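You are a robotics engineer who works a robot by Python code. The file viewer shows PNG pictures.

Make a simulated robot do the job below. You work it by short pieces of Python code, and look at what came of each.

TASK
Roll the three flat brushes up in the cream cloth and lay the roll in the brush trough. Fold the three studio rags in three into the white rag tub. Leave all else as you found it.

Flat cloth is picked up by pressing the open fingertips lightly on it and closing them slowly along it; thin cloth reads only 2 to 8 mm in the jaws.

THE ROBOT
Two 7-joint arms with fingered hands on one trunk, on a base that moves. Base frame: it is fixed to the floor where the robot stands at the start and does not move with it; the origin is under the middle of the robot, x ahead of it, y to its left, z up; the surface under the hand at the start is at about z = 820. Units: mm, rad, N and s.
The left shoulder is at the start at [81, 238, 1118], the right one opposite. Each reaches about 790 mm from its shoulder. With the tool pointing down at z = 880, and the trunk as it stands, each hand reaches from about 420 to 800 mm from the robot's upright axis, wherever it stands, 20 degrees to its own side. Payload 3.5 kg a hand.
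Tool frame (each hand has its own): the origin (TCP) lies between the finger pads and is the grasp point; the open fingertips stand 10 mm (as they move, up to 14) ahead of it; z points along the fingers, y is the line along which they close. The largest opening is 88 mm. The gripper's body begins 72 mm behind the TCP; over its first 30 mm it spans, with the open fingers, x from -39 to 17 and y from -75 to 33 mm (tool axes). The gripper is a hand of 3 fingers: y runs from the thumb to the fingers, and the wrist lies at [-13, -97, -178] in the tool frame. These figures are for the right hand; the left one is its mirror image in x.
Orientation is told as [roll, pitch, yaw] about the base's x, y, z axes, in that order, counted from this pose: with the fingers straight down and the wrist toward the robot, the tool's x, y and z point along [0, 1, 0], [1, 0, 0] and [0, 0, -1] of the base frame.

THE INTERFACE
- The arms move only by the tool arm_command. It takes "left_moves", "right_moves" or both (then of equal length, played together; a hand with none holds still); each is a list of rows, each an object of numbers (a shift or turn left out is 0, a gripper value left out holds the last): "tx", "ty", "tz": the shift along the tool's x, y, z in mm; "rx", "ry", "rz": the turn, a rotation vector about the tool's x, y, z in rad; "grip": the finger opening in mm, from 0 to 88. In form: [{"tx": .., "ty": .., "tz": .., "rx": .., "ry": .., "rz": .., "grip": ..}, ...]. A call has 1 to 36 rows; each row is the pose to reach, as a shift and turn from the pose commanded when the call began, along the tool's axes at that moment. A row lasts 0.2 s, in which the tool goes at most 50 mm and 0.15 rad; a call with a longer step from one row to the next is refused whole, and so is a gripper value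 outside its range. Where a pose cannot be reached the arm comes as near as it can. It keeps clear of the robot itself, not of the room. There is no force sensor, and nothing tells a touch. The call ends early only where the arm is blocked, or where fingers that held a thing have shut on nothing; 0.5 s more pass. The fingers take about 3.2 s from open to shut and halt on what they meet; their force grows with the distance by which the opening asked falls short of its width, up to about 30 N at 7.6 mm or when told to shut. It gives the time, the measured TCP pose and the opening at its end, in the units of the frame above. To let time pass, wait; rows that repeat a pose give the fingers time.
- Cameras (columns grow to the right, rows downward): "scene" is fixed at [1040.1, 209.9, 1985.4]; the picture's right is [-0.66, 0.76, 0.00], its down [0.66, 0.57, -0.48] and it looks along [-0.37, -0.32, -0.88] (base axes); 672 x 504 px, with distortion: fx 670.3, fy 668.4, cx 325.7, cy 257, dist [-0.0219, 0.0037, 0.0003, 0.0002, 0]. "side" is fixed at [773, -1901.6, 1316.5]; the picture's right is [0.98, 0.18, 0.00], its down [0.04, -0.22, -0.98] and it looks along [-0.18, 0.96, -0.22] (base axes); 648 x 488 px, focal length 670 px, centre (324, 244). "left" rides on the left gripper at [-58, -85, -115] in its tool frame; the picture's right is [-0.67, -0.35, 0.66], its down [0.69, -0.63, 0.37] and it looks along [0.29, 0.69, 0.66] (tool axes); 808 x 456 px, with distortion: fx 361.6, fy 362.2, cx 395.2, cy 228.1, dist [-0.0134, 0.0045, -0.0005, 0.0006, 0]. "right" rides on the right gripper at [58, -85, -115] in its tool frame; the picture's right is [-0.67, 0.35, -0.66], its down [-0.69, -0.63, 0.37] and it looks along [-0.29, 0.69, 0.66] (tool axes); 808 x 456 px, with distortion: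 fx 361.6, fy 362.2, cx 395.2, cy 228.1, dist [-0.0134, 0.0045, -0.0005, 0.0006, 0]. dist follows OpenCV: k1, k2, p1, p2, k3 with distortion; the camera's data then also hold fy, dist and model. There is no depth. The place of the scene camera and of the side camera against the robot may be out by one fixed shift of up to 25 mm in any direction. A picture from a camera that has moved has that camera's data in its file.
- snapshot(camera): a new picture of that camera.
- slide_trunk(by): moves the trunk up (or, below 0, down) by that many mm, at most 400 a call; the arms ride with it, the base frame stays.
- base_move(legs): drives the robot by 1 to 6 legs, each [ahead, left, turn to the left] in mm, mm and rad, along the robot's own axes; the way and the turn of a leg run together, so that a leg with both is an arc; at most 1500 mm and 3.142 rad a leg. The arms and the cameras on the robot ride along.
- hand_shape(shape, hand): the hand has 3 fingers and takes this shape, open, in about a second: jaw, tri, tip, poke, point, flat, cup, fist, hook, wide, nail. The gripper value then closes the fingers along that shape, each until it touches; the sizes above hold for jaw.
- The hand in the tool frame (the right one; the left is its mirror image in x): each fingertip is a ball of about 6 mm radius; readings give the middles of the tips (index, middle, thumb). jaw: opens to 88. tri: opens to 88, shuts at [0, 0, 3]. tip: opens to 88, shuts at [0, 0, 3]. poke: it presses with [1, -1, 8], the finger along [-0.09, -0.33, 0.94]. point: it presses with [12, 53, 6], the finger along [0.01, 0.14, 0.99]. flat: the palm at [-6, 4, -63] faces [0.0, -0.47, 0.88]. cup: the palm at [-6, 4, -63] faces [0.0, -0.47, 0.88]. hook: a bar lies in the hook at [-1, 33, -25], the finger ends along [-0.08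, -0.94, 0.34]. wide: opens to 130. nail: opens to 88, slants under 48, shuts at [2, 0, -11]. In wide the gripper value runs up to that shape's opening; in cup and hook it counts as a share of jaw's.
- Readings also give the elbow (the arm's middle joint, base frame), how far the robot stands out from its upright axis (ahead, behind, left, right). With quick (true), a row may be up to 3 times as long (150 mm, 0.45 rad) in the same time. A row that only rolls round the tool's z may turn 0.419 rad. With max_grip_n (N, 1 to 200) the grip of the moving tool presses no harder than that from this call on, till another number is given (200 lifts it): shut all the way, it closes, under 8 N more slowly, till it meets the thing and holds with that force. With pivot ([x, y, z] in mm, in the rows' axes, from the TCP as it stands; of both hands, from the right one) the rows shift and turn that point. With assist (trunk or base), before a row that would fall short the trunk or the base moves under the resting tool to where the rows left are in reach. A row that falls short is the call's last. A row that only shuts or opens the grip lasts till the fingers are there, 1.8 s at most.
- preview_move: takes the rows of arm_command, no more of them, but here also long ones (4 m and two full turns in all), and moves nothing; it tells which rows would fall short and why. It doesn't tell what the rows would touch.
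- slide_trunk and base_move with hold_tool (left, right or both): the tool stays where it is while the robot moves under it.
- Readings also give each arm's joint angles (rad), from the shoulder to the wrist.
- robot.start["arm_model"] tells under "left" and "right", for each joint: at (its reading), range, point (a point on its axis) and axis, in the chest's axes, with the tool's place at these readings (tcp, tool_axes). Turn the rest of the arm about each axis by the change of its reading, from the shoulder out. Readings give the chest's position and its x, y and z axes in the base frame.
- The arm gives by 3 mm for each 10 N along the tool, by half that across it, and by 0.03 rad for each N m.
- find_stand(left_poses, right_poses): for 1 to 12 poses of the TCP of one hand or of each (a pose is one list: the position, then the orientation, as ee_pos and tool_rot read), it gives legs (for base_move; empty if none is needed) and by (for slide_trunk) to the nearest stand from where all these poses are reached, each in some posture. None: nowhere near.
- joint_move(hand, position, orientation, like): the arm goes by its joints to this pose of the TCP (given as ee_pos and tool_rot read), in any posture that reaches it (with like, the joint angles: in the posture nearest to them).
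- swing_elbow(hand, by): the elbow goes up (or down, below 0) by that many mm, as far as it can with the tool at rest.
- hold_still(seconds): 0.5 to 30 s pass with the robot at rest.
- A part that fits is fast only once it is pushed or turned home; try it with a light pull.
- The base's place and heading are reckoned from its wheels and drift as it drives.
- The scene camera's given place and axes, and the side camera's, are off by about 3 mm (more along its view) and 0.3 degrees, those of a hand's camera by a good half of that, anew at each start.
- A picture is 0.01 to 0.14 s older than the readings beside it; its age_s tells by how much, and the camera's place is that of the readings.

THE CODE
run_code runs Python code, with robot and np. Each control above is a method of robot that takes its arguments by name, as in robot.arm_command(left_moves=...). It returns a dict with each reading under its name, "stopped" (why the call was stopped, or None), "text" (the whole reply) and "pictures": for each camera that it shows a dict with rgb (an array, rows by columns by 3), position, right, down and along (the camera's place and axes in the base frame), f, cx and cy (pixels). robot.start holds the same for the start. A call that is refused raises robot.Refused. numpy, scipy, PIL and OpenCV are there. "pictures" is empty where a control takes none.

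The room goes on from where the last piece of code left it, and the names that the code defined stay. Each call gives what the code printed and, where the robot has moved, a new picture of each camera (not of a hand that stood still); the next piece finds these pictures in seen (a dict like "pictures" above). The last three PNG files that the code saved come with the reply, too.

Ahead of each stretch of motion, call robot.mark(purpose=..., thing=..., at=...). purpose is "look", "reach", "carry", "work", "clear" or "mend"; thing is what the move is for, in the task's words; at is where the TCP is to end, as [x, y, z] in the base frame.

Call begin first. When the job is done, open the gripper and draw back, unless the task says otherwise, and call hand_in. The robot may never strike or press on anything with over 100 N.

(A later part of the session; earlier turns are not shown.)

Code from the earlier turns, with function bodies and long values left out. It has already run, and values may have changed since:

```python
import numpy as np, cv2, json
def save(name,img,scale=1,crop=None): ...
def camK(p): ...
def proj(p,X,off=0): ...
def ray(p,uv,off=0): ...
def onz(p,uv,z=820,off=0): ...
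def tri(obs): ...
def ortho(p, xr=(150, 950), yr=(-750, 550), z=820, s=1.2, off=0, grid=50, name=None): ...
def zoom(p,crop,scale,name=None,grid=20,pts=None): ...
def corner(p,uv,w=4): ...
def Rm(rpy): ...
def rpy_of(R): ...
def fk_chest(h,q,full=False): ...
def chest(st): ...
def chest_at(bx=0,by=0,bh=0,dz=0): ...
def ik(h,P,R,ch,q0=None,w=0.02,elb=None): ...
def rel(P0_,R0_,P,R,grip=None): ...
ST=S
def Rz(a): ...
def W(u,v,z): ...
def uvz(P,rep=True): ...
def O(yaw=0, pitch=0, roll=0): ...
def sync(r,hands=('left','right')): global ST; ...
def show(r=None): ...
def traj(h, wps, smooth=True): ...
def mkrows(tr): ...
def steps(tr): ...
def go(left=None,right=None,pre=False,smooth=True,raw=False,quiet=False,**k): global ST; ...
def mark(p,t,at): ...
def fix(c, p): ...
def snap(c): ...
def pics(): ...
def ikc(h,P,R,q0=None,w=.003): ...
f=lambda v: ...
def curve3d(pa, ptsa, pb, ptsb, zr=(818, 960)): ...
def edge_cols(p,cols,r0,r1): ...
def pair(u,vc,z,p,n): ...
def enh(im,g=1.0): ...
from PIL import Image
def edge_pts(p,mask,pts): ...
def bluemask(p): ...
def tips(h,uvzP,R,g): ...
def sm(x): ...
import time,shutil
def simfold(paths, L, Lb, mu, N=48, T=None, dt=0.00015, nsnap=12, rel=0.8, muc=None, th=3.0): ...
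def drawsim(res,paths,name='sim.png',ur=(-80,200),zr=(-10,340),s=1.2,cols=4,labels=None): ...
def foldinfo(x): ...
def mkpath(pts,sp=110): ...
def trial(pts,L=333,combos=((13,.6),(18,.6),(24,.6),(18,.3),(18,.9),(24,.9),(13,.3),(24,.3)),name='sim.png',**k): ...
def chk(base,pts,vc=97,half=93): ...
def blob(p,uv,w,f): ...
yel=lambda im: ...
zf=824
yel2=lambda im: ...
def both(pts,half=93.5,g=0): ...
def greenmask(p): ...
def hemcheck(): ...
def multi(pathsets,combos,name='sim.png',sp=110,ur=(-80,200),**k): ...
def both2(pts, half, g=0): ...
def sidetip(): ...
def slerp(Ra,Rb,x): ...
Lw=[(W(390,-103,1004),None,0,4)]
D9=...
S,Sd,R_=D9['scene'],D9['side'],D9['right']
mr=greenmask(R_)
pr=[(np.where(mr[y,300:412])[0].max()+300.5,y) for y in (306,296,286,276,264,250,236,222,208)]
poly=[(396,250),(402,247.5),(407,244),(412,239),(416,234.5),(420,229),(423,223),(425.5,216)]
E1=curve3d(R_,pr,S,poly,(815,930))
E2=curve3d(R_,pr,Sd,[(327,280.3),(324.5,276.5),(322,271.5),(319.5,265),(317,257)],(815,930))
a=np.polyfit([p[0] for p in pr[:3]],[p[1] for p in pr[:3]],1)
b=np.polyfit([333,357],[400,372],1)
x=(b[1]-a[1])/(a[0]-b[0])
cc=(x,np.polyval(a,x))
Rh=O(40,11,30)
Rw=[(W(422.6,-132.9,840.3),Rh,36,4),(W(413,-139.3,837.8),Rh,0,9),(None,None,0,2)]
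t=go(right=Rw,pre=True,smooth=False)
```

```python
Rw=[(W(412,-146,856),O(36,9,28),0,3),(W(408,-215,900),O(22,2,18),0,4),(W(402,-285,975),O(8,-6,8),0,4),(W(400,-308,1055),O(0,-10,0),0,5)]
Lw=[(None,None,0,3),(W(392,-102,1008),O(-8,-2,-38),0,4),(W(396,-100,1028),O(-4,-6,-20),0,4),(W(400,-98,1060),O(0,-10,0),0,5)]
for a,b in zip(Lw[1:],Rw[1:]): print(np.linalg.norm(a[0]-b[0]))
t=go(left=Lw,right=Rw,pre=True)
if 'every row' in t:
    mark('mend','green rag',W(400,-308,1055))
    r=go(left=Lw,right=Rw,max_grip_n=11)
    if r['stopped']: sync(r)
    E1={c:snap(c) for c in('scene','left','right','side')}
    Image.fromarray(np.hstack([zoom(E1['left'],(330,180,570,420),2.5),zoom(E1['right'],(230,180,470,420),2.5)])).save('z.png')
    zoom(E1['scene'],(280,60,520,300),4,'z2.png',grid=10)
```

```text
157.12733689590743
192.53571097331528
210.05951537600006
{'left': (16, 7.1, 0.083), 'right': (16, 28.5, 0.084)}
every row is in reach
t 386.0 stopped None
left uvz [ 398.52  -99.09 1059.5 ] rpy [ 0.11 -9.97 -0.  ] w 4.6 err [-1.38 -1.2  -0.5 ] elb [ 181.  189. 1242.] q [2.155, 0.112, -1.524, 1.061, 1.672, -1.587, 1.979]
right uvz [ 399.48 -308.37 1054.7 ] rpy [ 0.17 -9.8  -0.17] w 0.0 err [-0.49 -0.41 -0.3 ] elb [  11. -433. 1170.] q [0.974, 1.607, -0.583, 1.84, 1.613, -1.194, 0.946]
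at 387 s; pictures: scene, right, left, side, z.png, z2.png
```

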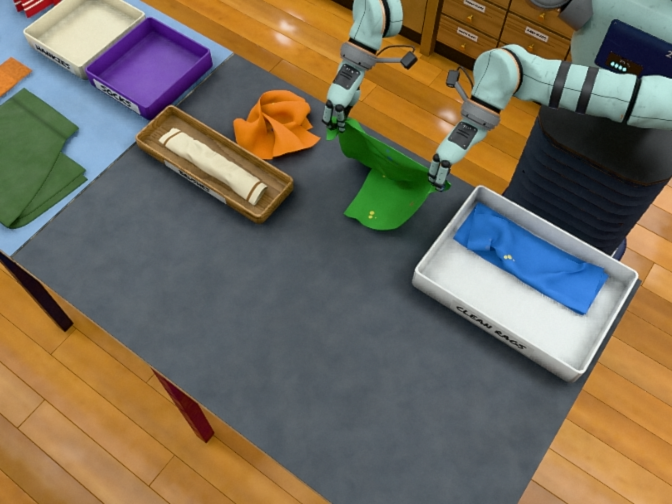

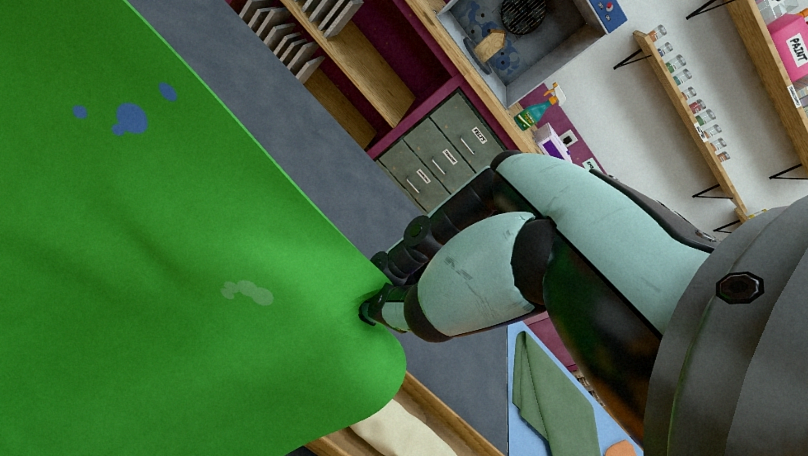

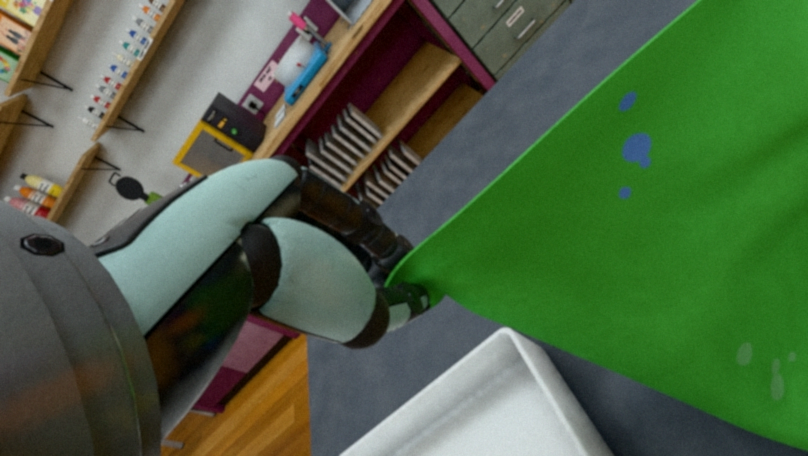

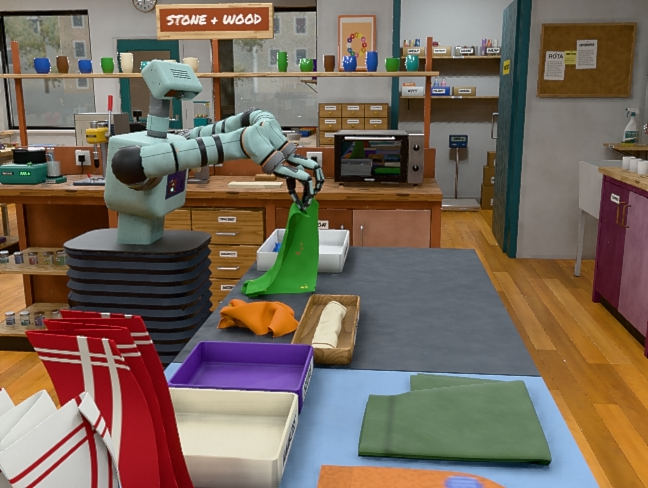

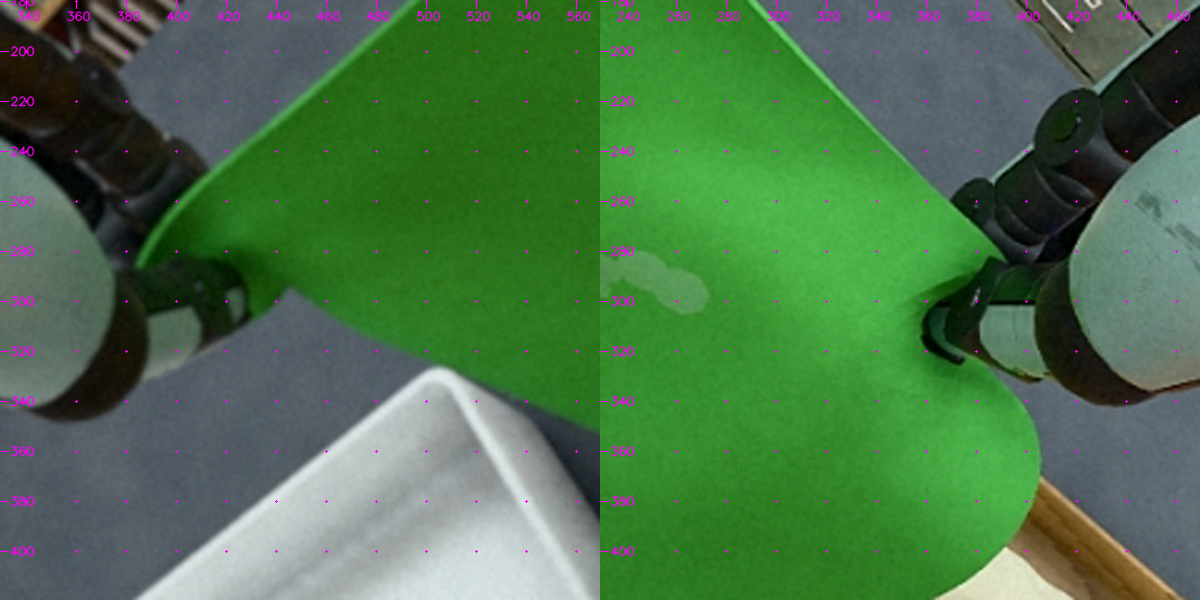

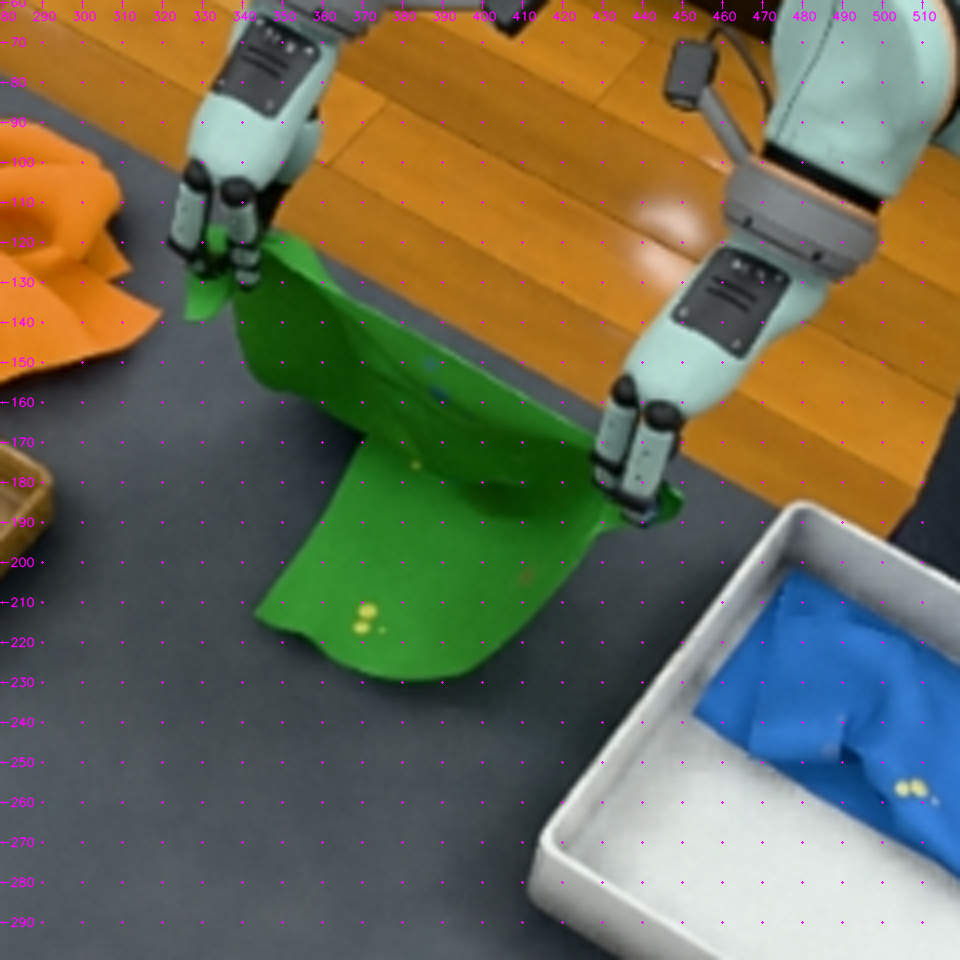

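```python
hg=104
pts=[(402,-195,1170,-11,5),(412,-150,1262,-11,5),(432,-10,1272,-10,6),(445,95,1268,-8,7)]
Lw=[(W(u,v+hg,z),O(0,p,ro),0,n) for (u,v,z,p,n),ro in zip(pts,(4,8,10,10))];Rw=[(W(u,v-hg,z),O(0,p,0),0,n) for u,v,z,p,n in pts]
t=go(left=Lw,right=Rw,pre=True)
if 'every row' in t:
    mark('carry','green rag',W(445,199,1268))
    r=go(left=Lw,right=Rw,max_grip_n=11)
    if r['stopped']: sync(r)
    for i in range(8):
        S=snap('scene');time.sleep(.4)
    E2={c:snap(c) for c in('scene','left','right','side')}
    zoom(E2['scene'],(420,120,672,350),4,'z.png',grid=10)
    zoom(E2['side'],(290,90,400,280),5,'z2.png',grid=10)
    Image.fromarray(np.vstack([E2['left']['rgb'],E2['right']['rgb']])).save('l.png')
```

```text
{'left': (23, 27.5, 0.014), 'right': (23, 27.5, 0.005)}
left hand would fall short: row 4, 5, 6, 7, 8, 9, 10, 11 (row 4: the arm would meet the robot's body; short by 11.0 mm and 0.0 rad; another posture of the arm reaches the last pose; with assist the robot looks for a place from which the rows are in reach)
at 387 s; pictures: scene, side
```

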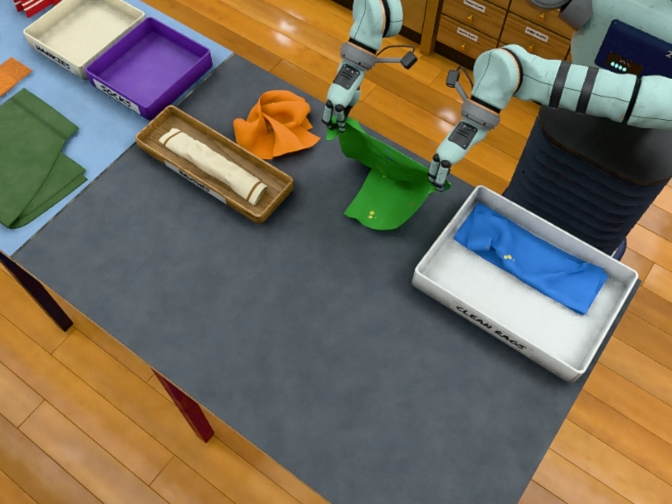

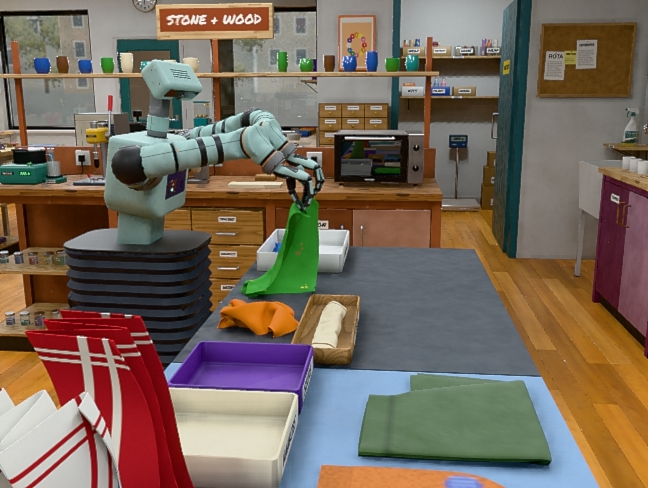

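```python
pts=[(402,-180,1170,-16,5),(412,-125,1262,-16,5),(432,0,1272,-12,6),(445,95,1268,-8,7)]
Lw=[(W(u,v+hg,z),O(0,p,ro),0,n) for (u,v,z,p,n),ro in zip(pts,(-10,-10,0,8))];Rw=[(W(u,v-hg,z),O(0,p,0),0,n) for u,v,z,p,n in pts]
t=go(left=Lw,right=Rw,pre=True)
if 'every row' in t:
    mark('carry','green rag',W(445,199,1268))
    r=go(left=Lw,right=Rw,max_grip_n=11)
    if r['stopped']: sync(r)
    for i in range(8):
        S=snap('scene');time.sleep(.4)
    E2={c:snap(c) for c in('scene','left','right','side')}
    zoom(E2['scene'],(420,120,672,350),4,'z.png',grid=10)
    zoom(E2['side'],(290,90,400,280),5,'z2.png',grid=10)
    Image.fromarray(np.vstack([E2['left']['rgb'],E2['right']['rgb']])).save('l.png')
```

```text
{'left': (23, 25.4, 0.041), 'right': (23, 25.4, 0.021)}
every row is in reach
t 392.3 stopped None
left uvz [ 444.27  198.67 1268.5 ] rpy [ 8.19 -7.91 -0.17] w 4.8 err [-0.7  -0.39  0.5 ] elb [ 162.  399. 1322.] q [2.229, 0.867, -1.314, 1.299, 1.965, -1.897, 1.466]
right uvz [ 445.03   -9.3  1268.  ] rpy [-0.17 -8.08  0.11] w 0.0 err [ 0.06 -0.29  0.  ] elb [ 183. -221. 1277.] q [2.026, 0.791, -0.941, 1.292, 1.857, -2.042, 1.543]
at 393 s; pictures: scene, right, left, side, z.png, z2.png, l.png
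```

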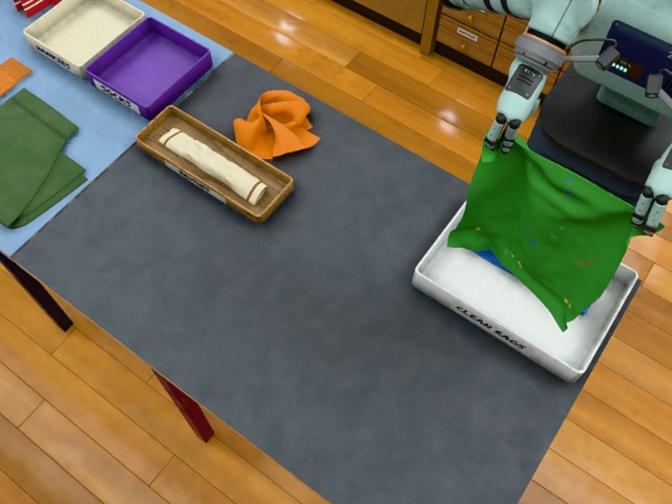

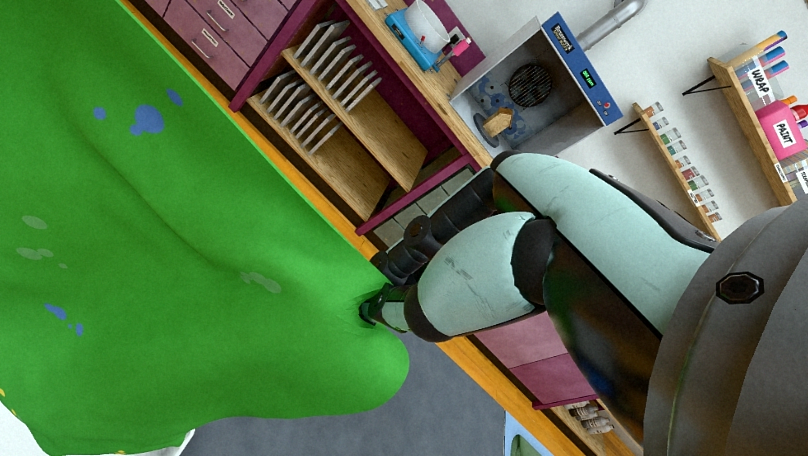

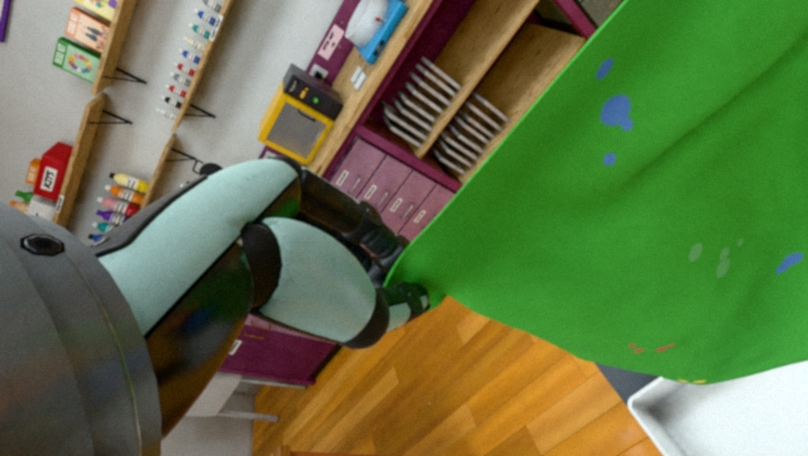

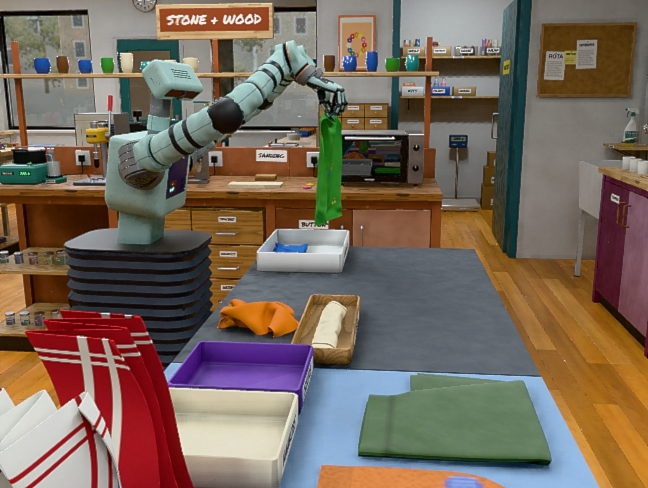

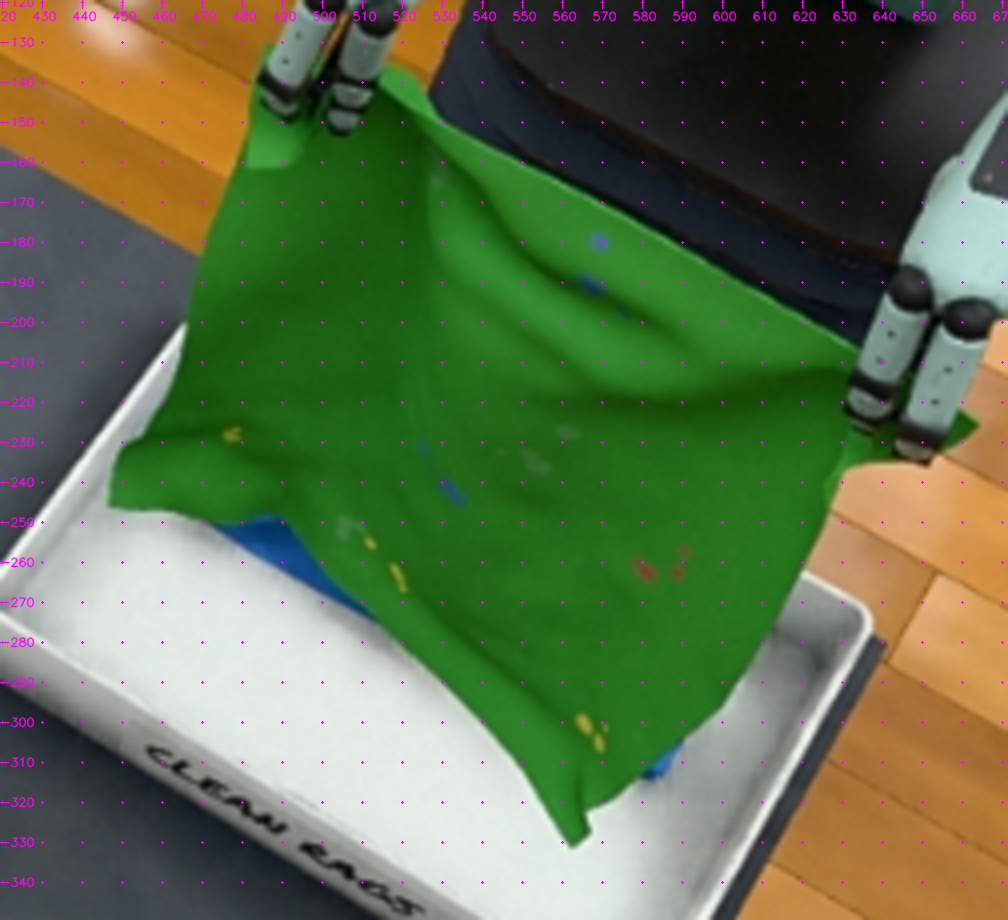

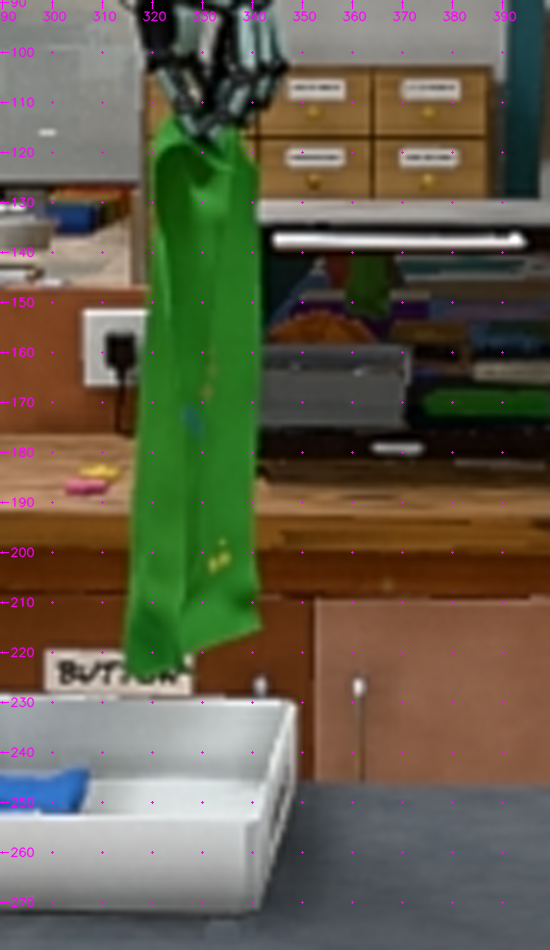

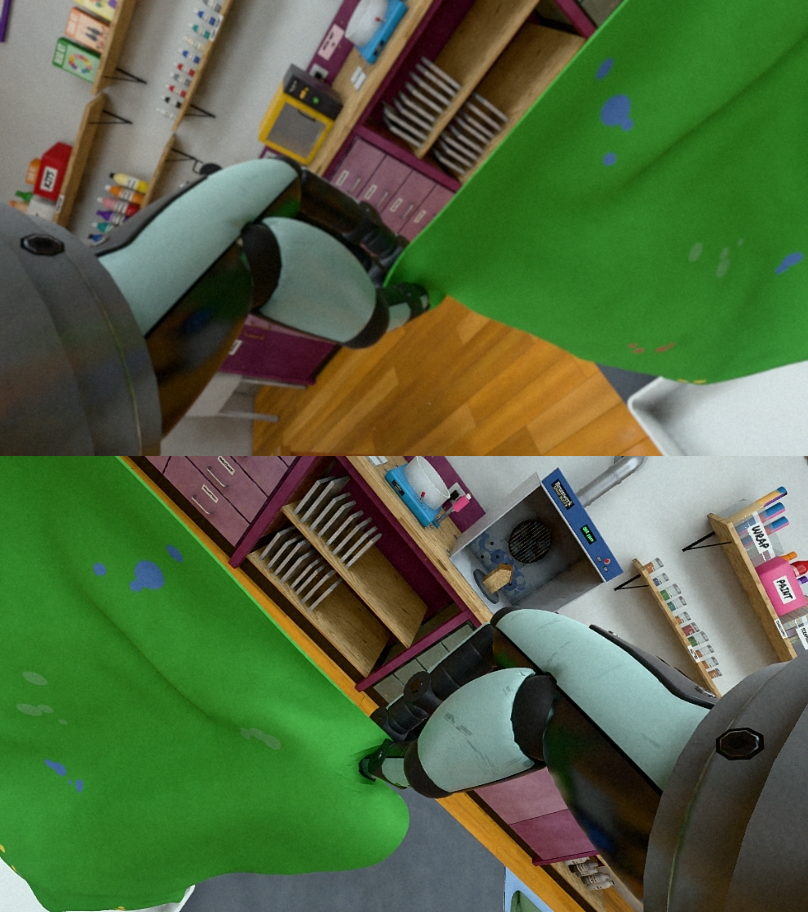

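```python
S,Sd,L_,R_=E2['scene'],E2['side'],E2['left'],E2['right']
print('LB',tri([(S,(562.5,331.5)),(Sd,(342,215.2))]))
for q in ((325,225),(314.5,224.5),(320,225)): print('RB',tri([(S,(446.5,246)),(Sd,q)]))
print('y mid',tri([(S,(519,263.5)),(R_,(2,394))]))
print('y L',tri([(S,(567,302)),(Sd,(333,201)),(L_,(690,381))]))
print('TRc',tri([(S,(481,161)),(Sd,(334,133))]))
print('blue',tri([(L_,(617,110)),(R_,(148,118)),(S,(567,190))]))
hem=[(446.5,246),(460,247),(475,250),(489,248),(497,259),(510,273),(525,285),(540,300),(552,316),(562.5,331.5)]
print(onz(S,hem,950).round())
zoom(Sd,(305,190,355,235),16,'z.png',grid=5);
```

```text
LB (array([461.47, 202.71, 941.18]), [0.9364771672175219, 0.9364771672175868])
RB (array([434.35, -41.96, 953.  ]), [4.711856551543378, 4.711856551543434])
RB (array([415.58, -44.09, 947.58]), [18.196930759340642, 18.196930759340514])
RB (array([425.26, -43.01, 949.81]), [10.956196191222547, 10.956196191222753])
y mid (array([404.94,  81.55, 969.34]), [0.060786002333440524, 0.06078600233345873])
y L (array([435.99, 183.9 , 990.87]), [2.10381710486562, 1.7732538219984904, 3.008426383265949])
TRc (array([ 451.51,  -28.46, 1221.3 ]), [4.400538047171214, 4.4005380471710485])
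blue (array([ 444.93,   97.16, 1253.65]), [1.294524894236848, 0.671456807063241, 1.9131640961295335])
[[438. -42. 950.]
 [426. -21. 950.]
 [415.   4. 950.]
 [396.  22. 950.]
 [408.  44. 950.]
 [419.  77. 950.]
 [425. 109. 950.]
 [435. 144. 950.]
 [450. 175. 950.]
 [465. 202. 950.]]
at 393 s; pictures: z.png
```

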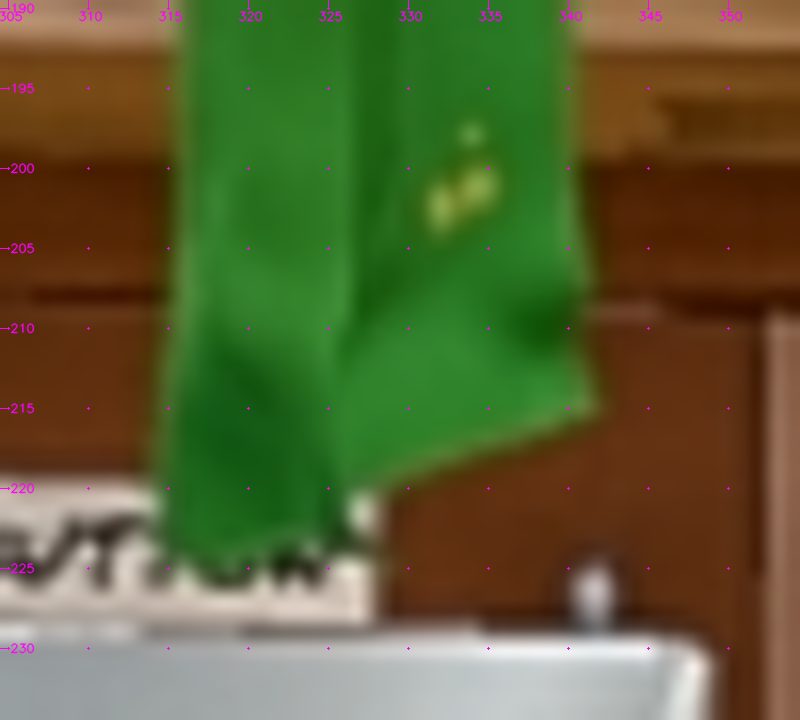

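```python
def both3(pts,half,rl=0,rr=0,g=0):
    Lw=[];Rw=[]
    for u,v,z,p,du,dz,n in pts:
        hv=np.sqrt(half**2-(du/2)**2-(dz/2)**2)
        Lw.append((W(u-du/2,v+hv,z+dz/2),O(0,p,rl),g,n));Rw.append((W(u+du/2,v-hv,z-dz/2),O(0,p,rr),g,n))
    return dict(left=Lw,right=Rw)
st=[(458,98,zf+365,-6,18,8,6),(462,98,zf+330,-6,20,9,4),(436,98,zf+312,-8,16,9,2),(398,98,zf+296,-10,8,9,2),(366,98,zf+270,-10,2,9,3)]
kw=both3(st,hg,8)
t=go(**kw,pre=True)
if 'every row' in t:
    mark('work','green rag',W(366,202,zf+274))
    r=go(**kw,max_grip_n=11)
    if r['stopped']: sync(r)
    time.sleep(1.0)
    E3={c:snap(c) for c in('scene','left','right','side')}
    ortho(E3['scene'],(280,520),(-120,320),825,2.5,grid=20,name='z3.png')
    zoom(E3['side'],(260,130,380,280),5,'z.png',grid=10)
```

```text
{'left': (17, 19.1, 0.017), 'right': (17, 22.8, 0.017)}
every row is in reach
t 396.8 stopped None
left uvz [ 364.16  201.84 1098.5 ] rpy [  8.02 -10.08  -0.  ] w 4.8 err [-0.83 -0.13  0.  ] elb [ 158.  467. 1275.] q [2.035, 1.07, -1.442, 2.056, 1.712, -1.796, 2.004]
right uvz [ 366.74   -6.07 1089.8 ] rpy [ -0.   -10.03   0.11] w 0.0 err [-0.25 -0.19  0.3 ] elb [ 178. -295. 1197.] q [1.696, 0.974, -1.049, 2.042, 1.649, -1.955, 2.016]
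at 398 s; pictures: scene, right, left, side, z3.png, z.png
```

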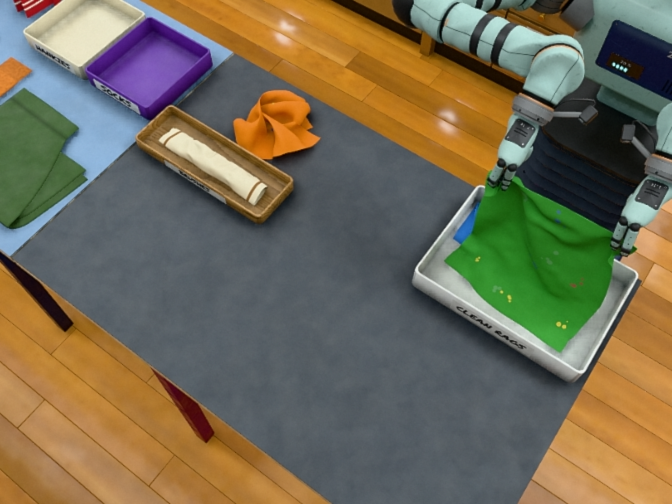

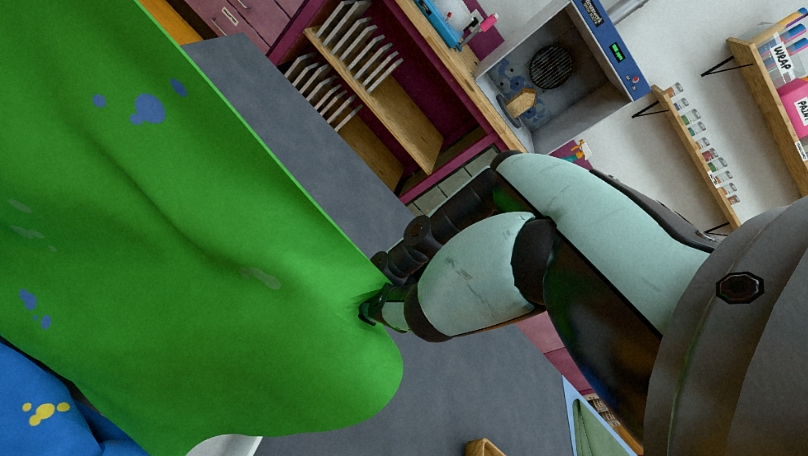

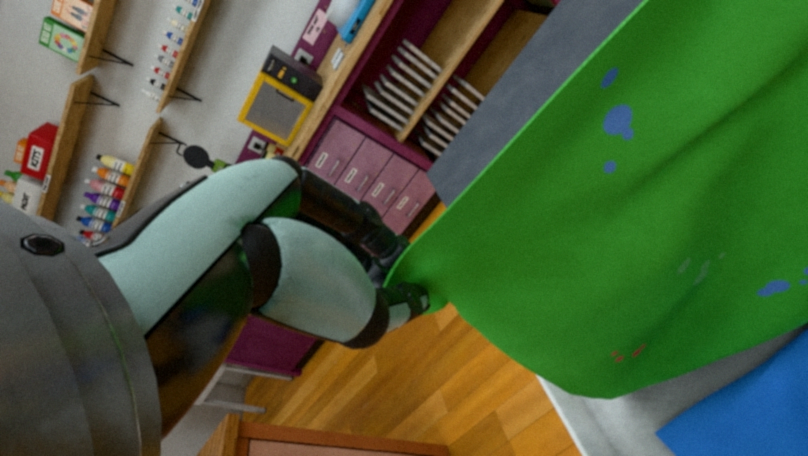

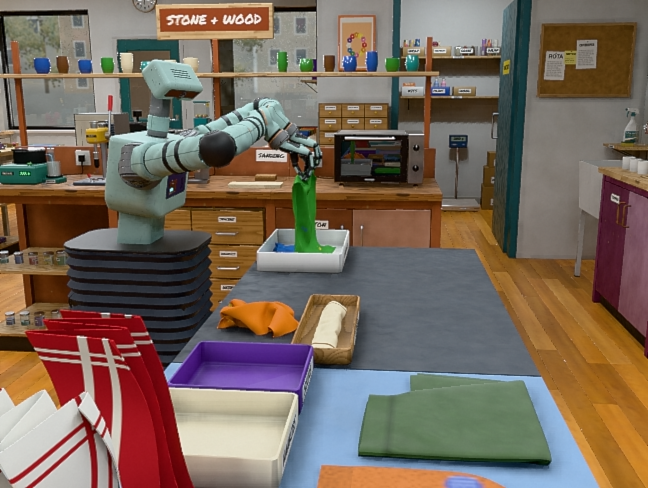

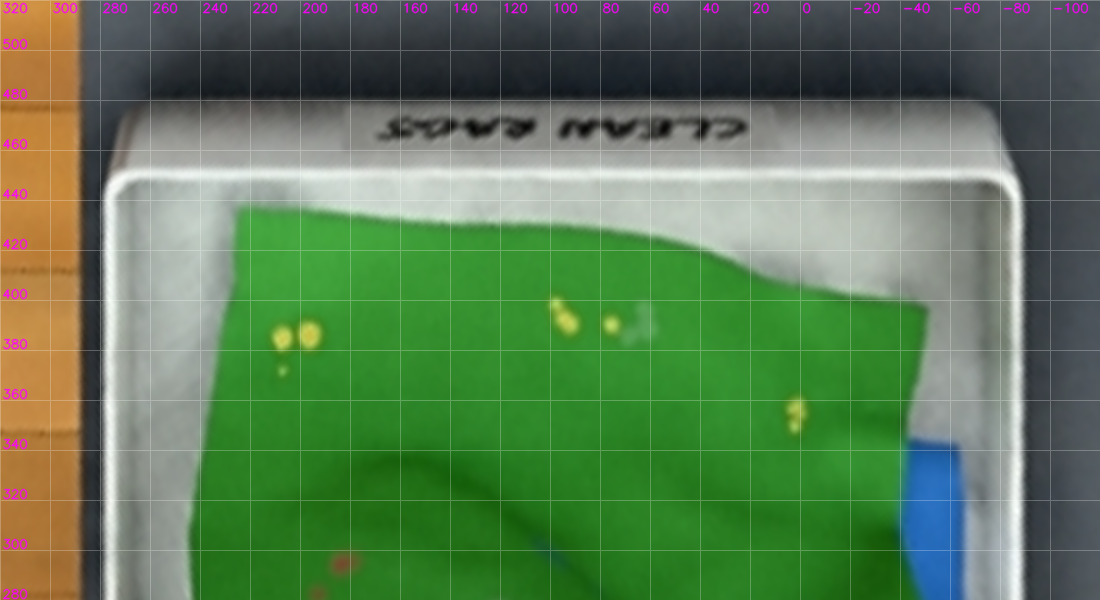

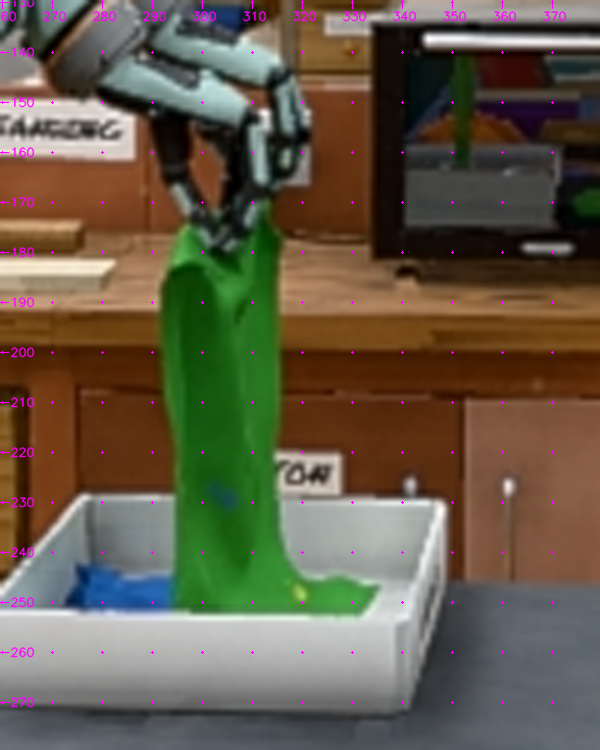

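```python
def both4(pts,half,rl=0,rr=0,dp=0,g=0):
    Lw=[];Rw=[]
    for u,v,z,p,du,dz,n in pts:
        hv=np.sqrt(half**2-(du/2)**2-(dz/2)**2);yw=np.degrees(np.arctan2(du,2*hv))
        Lw.append((W(u-du/2,v+hv,z+dz/2),O(yw,p,rl),g,n));Rw.append((W(u+du/2,v-hv,z-dz/2),O(yw,p+dp,rr),g,n))
    return dict(left=Lw,right=Rw)
st=[(420,98,zf+316,-8,20,9,5),(468,98,zf+322,-6,38,9,5),(466,98,zf+302,-6,38,9,4),(446,98,zf+284,-8,38,9,3),(412,98,zf+262,-10,36,9,4)]
kw=both4(st,hg,8,0,-8)
t=go(**kw,pre=True)
if 'every row' in t:
    mark('mend','green rag',W(394,200,zf+266))
    r=go(**kw,max_grip_n=11)
    if r['stopped']: sync(r)
    time.sleep(.5)
    E4={c:snap(c) for c in('scene','left','right','side')}
    ortho(E4['scene'],(280,520),(-120,320),825,2.5,grid=20,name='z3.png')
    zoom(E4['side'],(260,130,380,280),5,'z.png',grid=10)
```

```text
{'left': (21, 16.0, 0.021), 'right': (21, 18.4, 0.028)}
every row is in reach
t 402.5 stopped None
left uvz [ 392.78  199.69 1090.4 ] rpy [ 8.08 -9.91 10.08] w 4.8 err [-1.16 -0.74 -0.1 ] elb [ 173.  436. 1280.] q [2.072, 0.96, -1.529, 1.899, 1.754, -1.868, 2.138]
right uvz [ 429.43   -5.   1081.  ] rpy [ -0.11 -18.22   9.8 ] w 0.0 err [-0.51 -0.72 -0.5 ] elb [ 181. -301. 1149.] q [1.513, 0.934, -0.932, 1.916, 1.293, -1.642, 1.595]
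at 404 s; pictures: scene, right, left, side, z3.png, z.png
```

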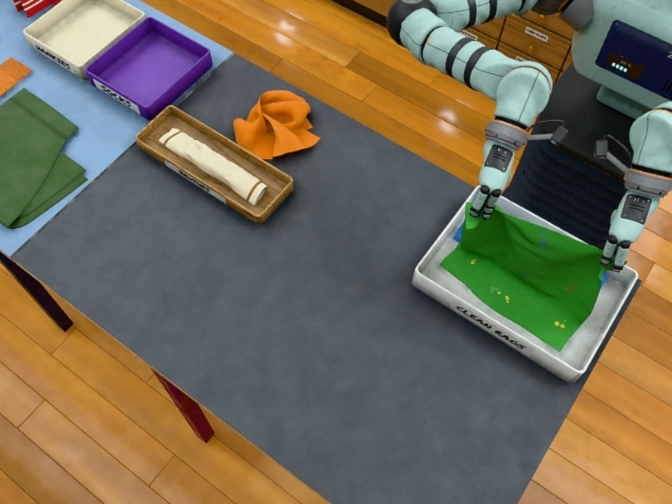

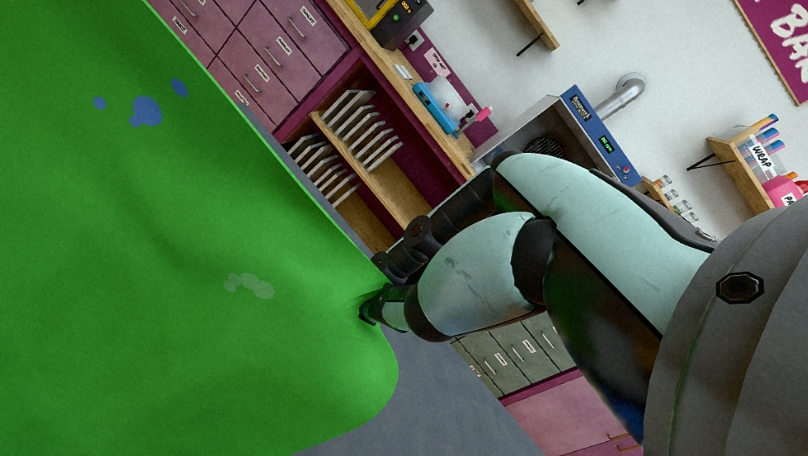

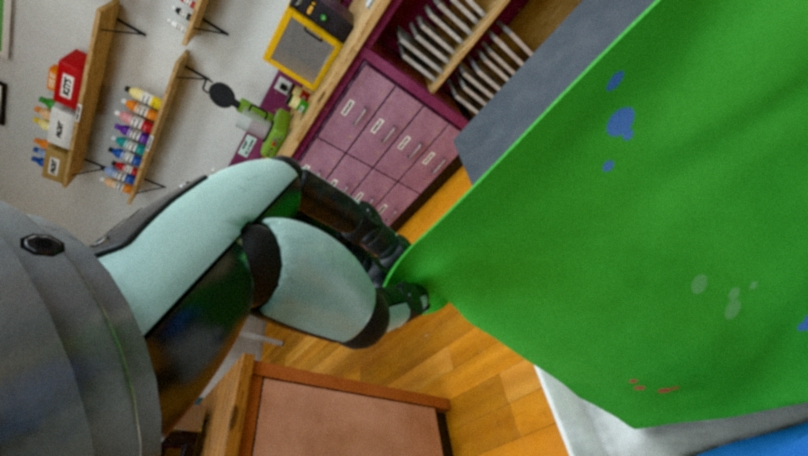

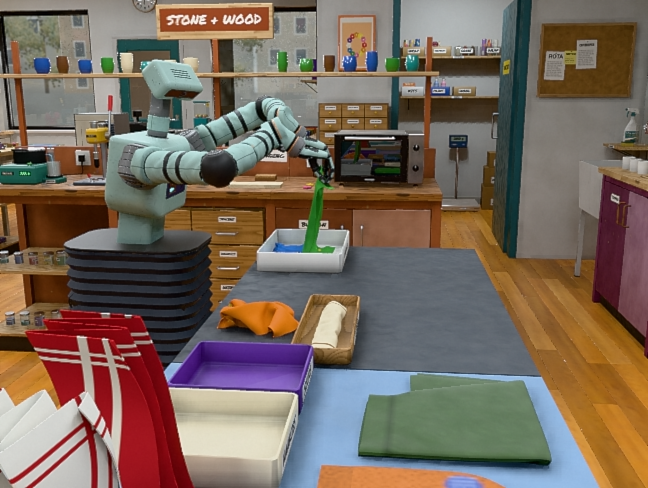

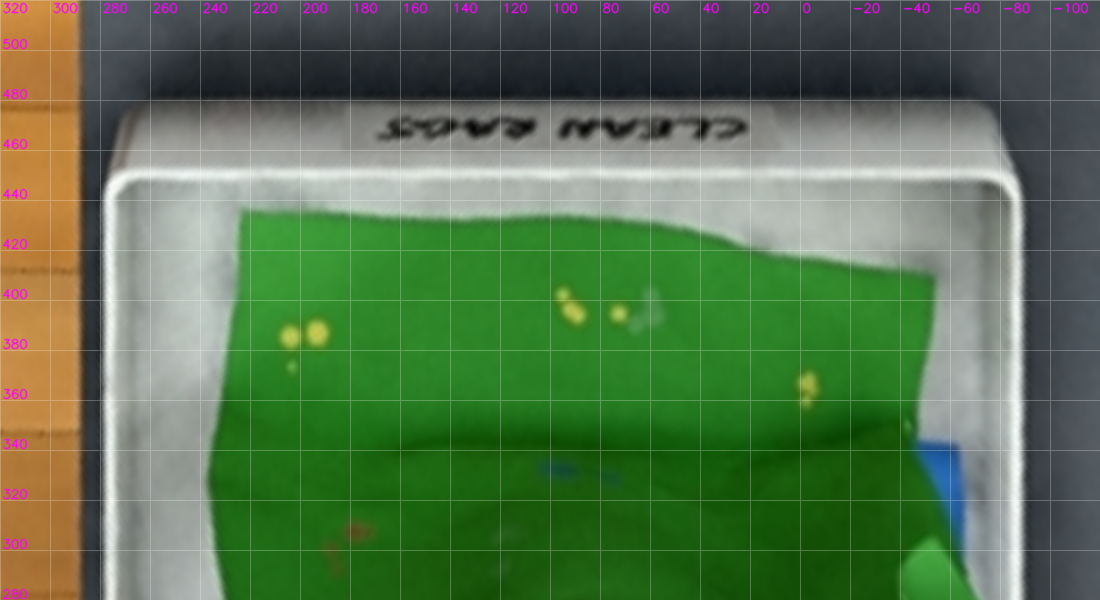

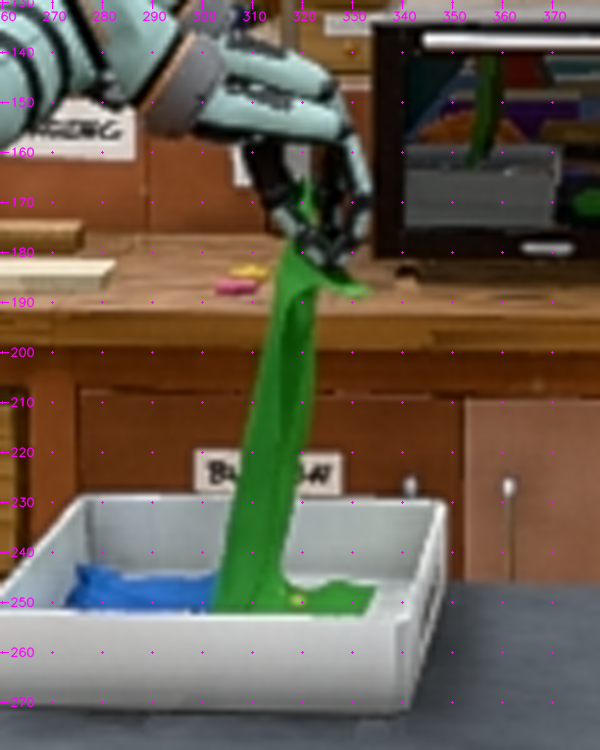

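```python
zoom(E4['scene'],(430,190,640,360),5,'z.png',grid=10)
for nm,E,sc,lc in (('E4',E4,(571.5,288.5),(667,390)),('E3',E3,(573,286),(638,352)),('E2',E2,(581,262),(665,347))):
    print(nm,'red big',tri([(E['scene'],sc),(E['left'],lc)]))
for nm,E,sc,lc in (('E4',E4,(524,275),(806,326)),('E3',E3,(535,271),(773,289)),('E2',E2,(532,242),(790,263))):
    print(nm,'blue big',tri([(E['scene'],sc),(E['left'],lc)]))
```

```text
E4 red big (array([369.01, 177.63, 927.38]), [1.7158939119559742, 1.7158939119560015])
E3 red big (array([363.7 , 180.38, 930.09]), [1.2929103841815996, 1.2929103841817562])
E2 red big (array([ 430.18,  164.28, 1102.56]), [0.4880992446716531, 0.48809924467164034])
E4 blue big (array([379.05, 101.94, 902.69]), [4.909482414155637, 4.909482414155607])
E3 blue big (array([359.39, 107.88, 902.39]), [1.6396367349259675, 1.6396367349259553])
E2 blue big (array([ 432.63,   87.74, 1087.05]), [1.730069439160063, 1.730069439160023])
at 404 s; pictures: z.png
```

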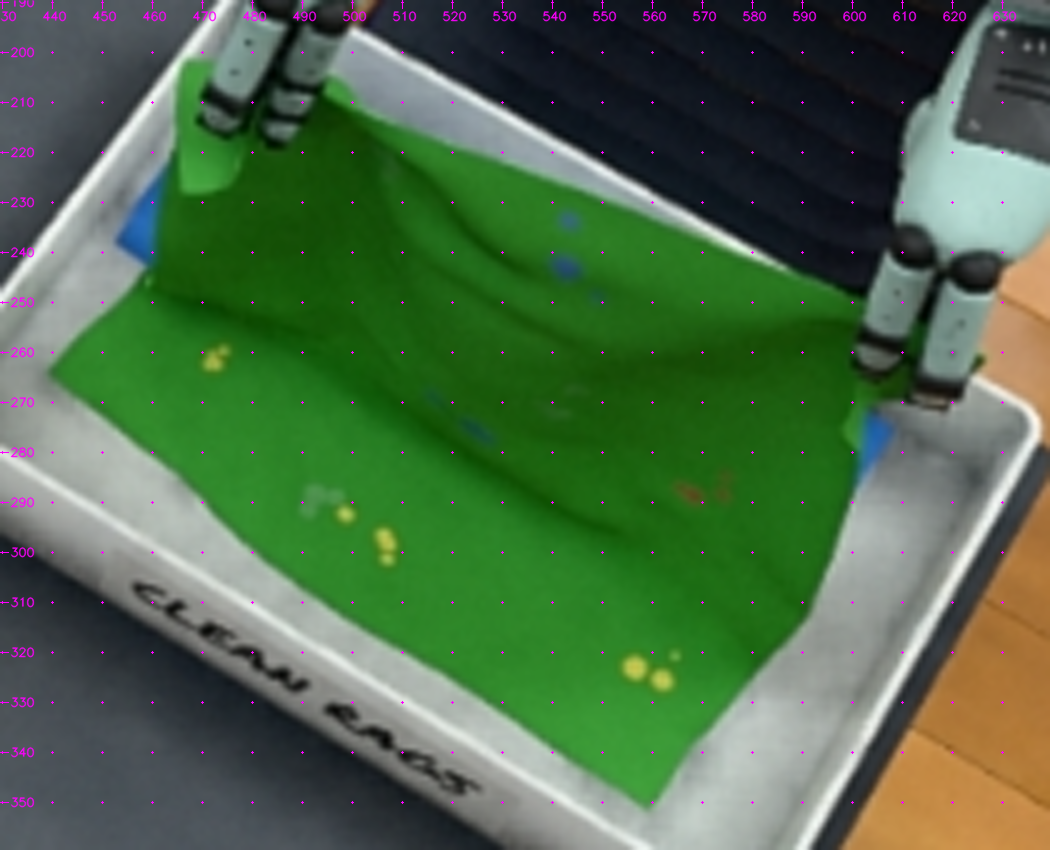

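```python
st=[(452,98,zf+325,-7,36,9,5),(468,98,zf+337,-6,36,9,3),(470,98,zf+336,-6,36,9,3),(469,98,zf+314,-6,36,9,4),(448,98,zf+292,-8,36,9,4),(412,98,zf+258,-10,34,9,5)]
kw=both4(st,hg,8,0,-8)
t=go(**kw,pre=True)
if 'every row' in t:
    mark('mend','green rag',W(395,200,zf+262))
    r=go(**kw,max_grip_n=11)
    if r['stopped']: sync(r)
    time.sleep(.5)
    E5={c:snap(c) for c in('scene','left','right','side')}
    ortho(E5['scene'],(280,520),(-120,320),825,2.5,grid=20,name='z3.png')
    zoom(E5['side'],(260,130,380,280),5,'z.png',grid=10)
```

```text
{'left': (24, 19.5, 0.01), 'right': (24, 19.5, 0.01)}
every row is in reach
t 409.1 stopped None
left uvz [ 393.95  200.49 1086.7 ] rpy [  8.02 -10.2    9.39] w 4.8 err [-1.04 -0.09  0.2 ] elb [ 173.  439. 1277.] q [2.058, 0.965, -1.527, 1.908, 1.73, -1.852, 2.128]
right uvz [ 428.44   -4.92 1077.  ] rpy [  0.29 -17.99   9.51] w 0.0 err [-0.53 -0.46 -0.5 ] elb [ 180. -300. 1145.] q [1.501, 0.932, -0.929, 1.922, 1.288, -1.642, 1.604]
at 409 s; pictures: scene, right, left, side, z3.png, z.png
```

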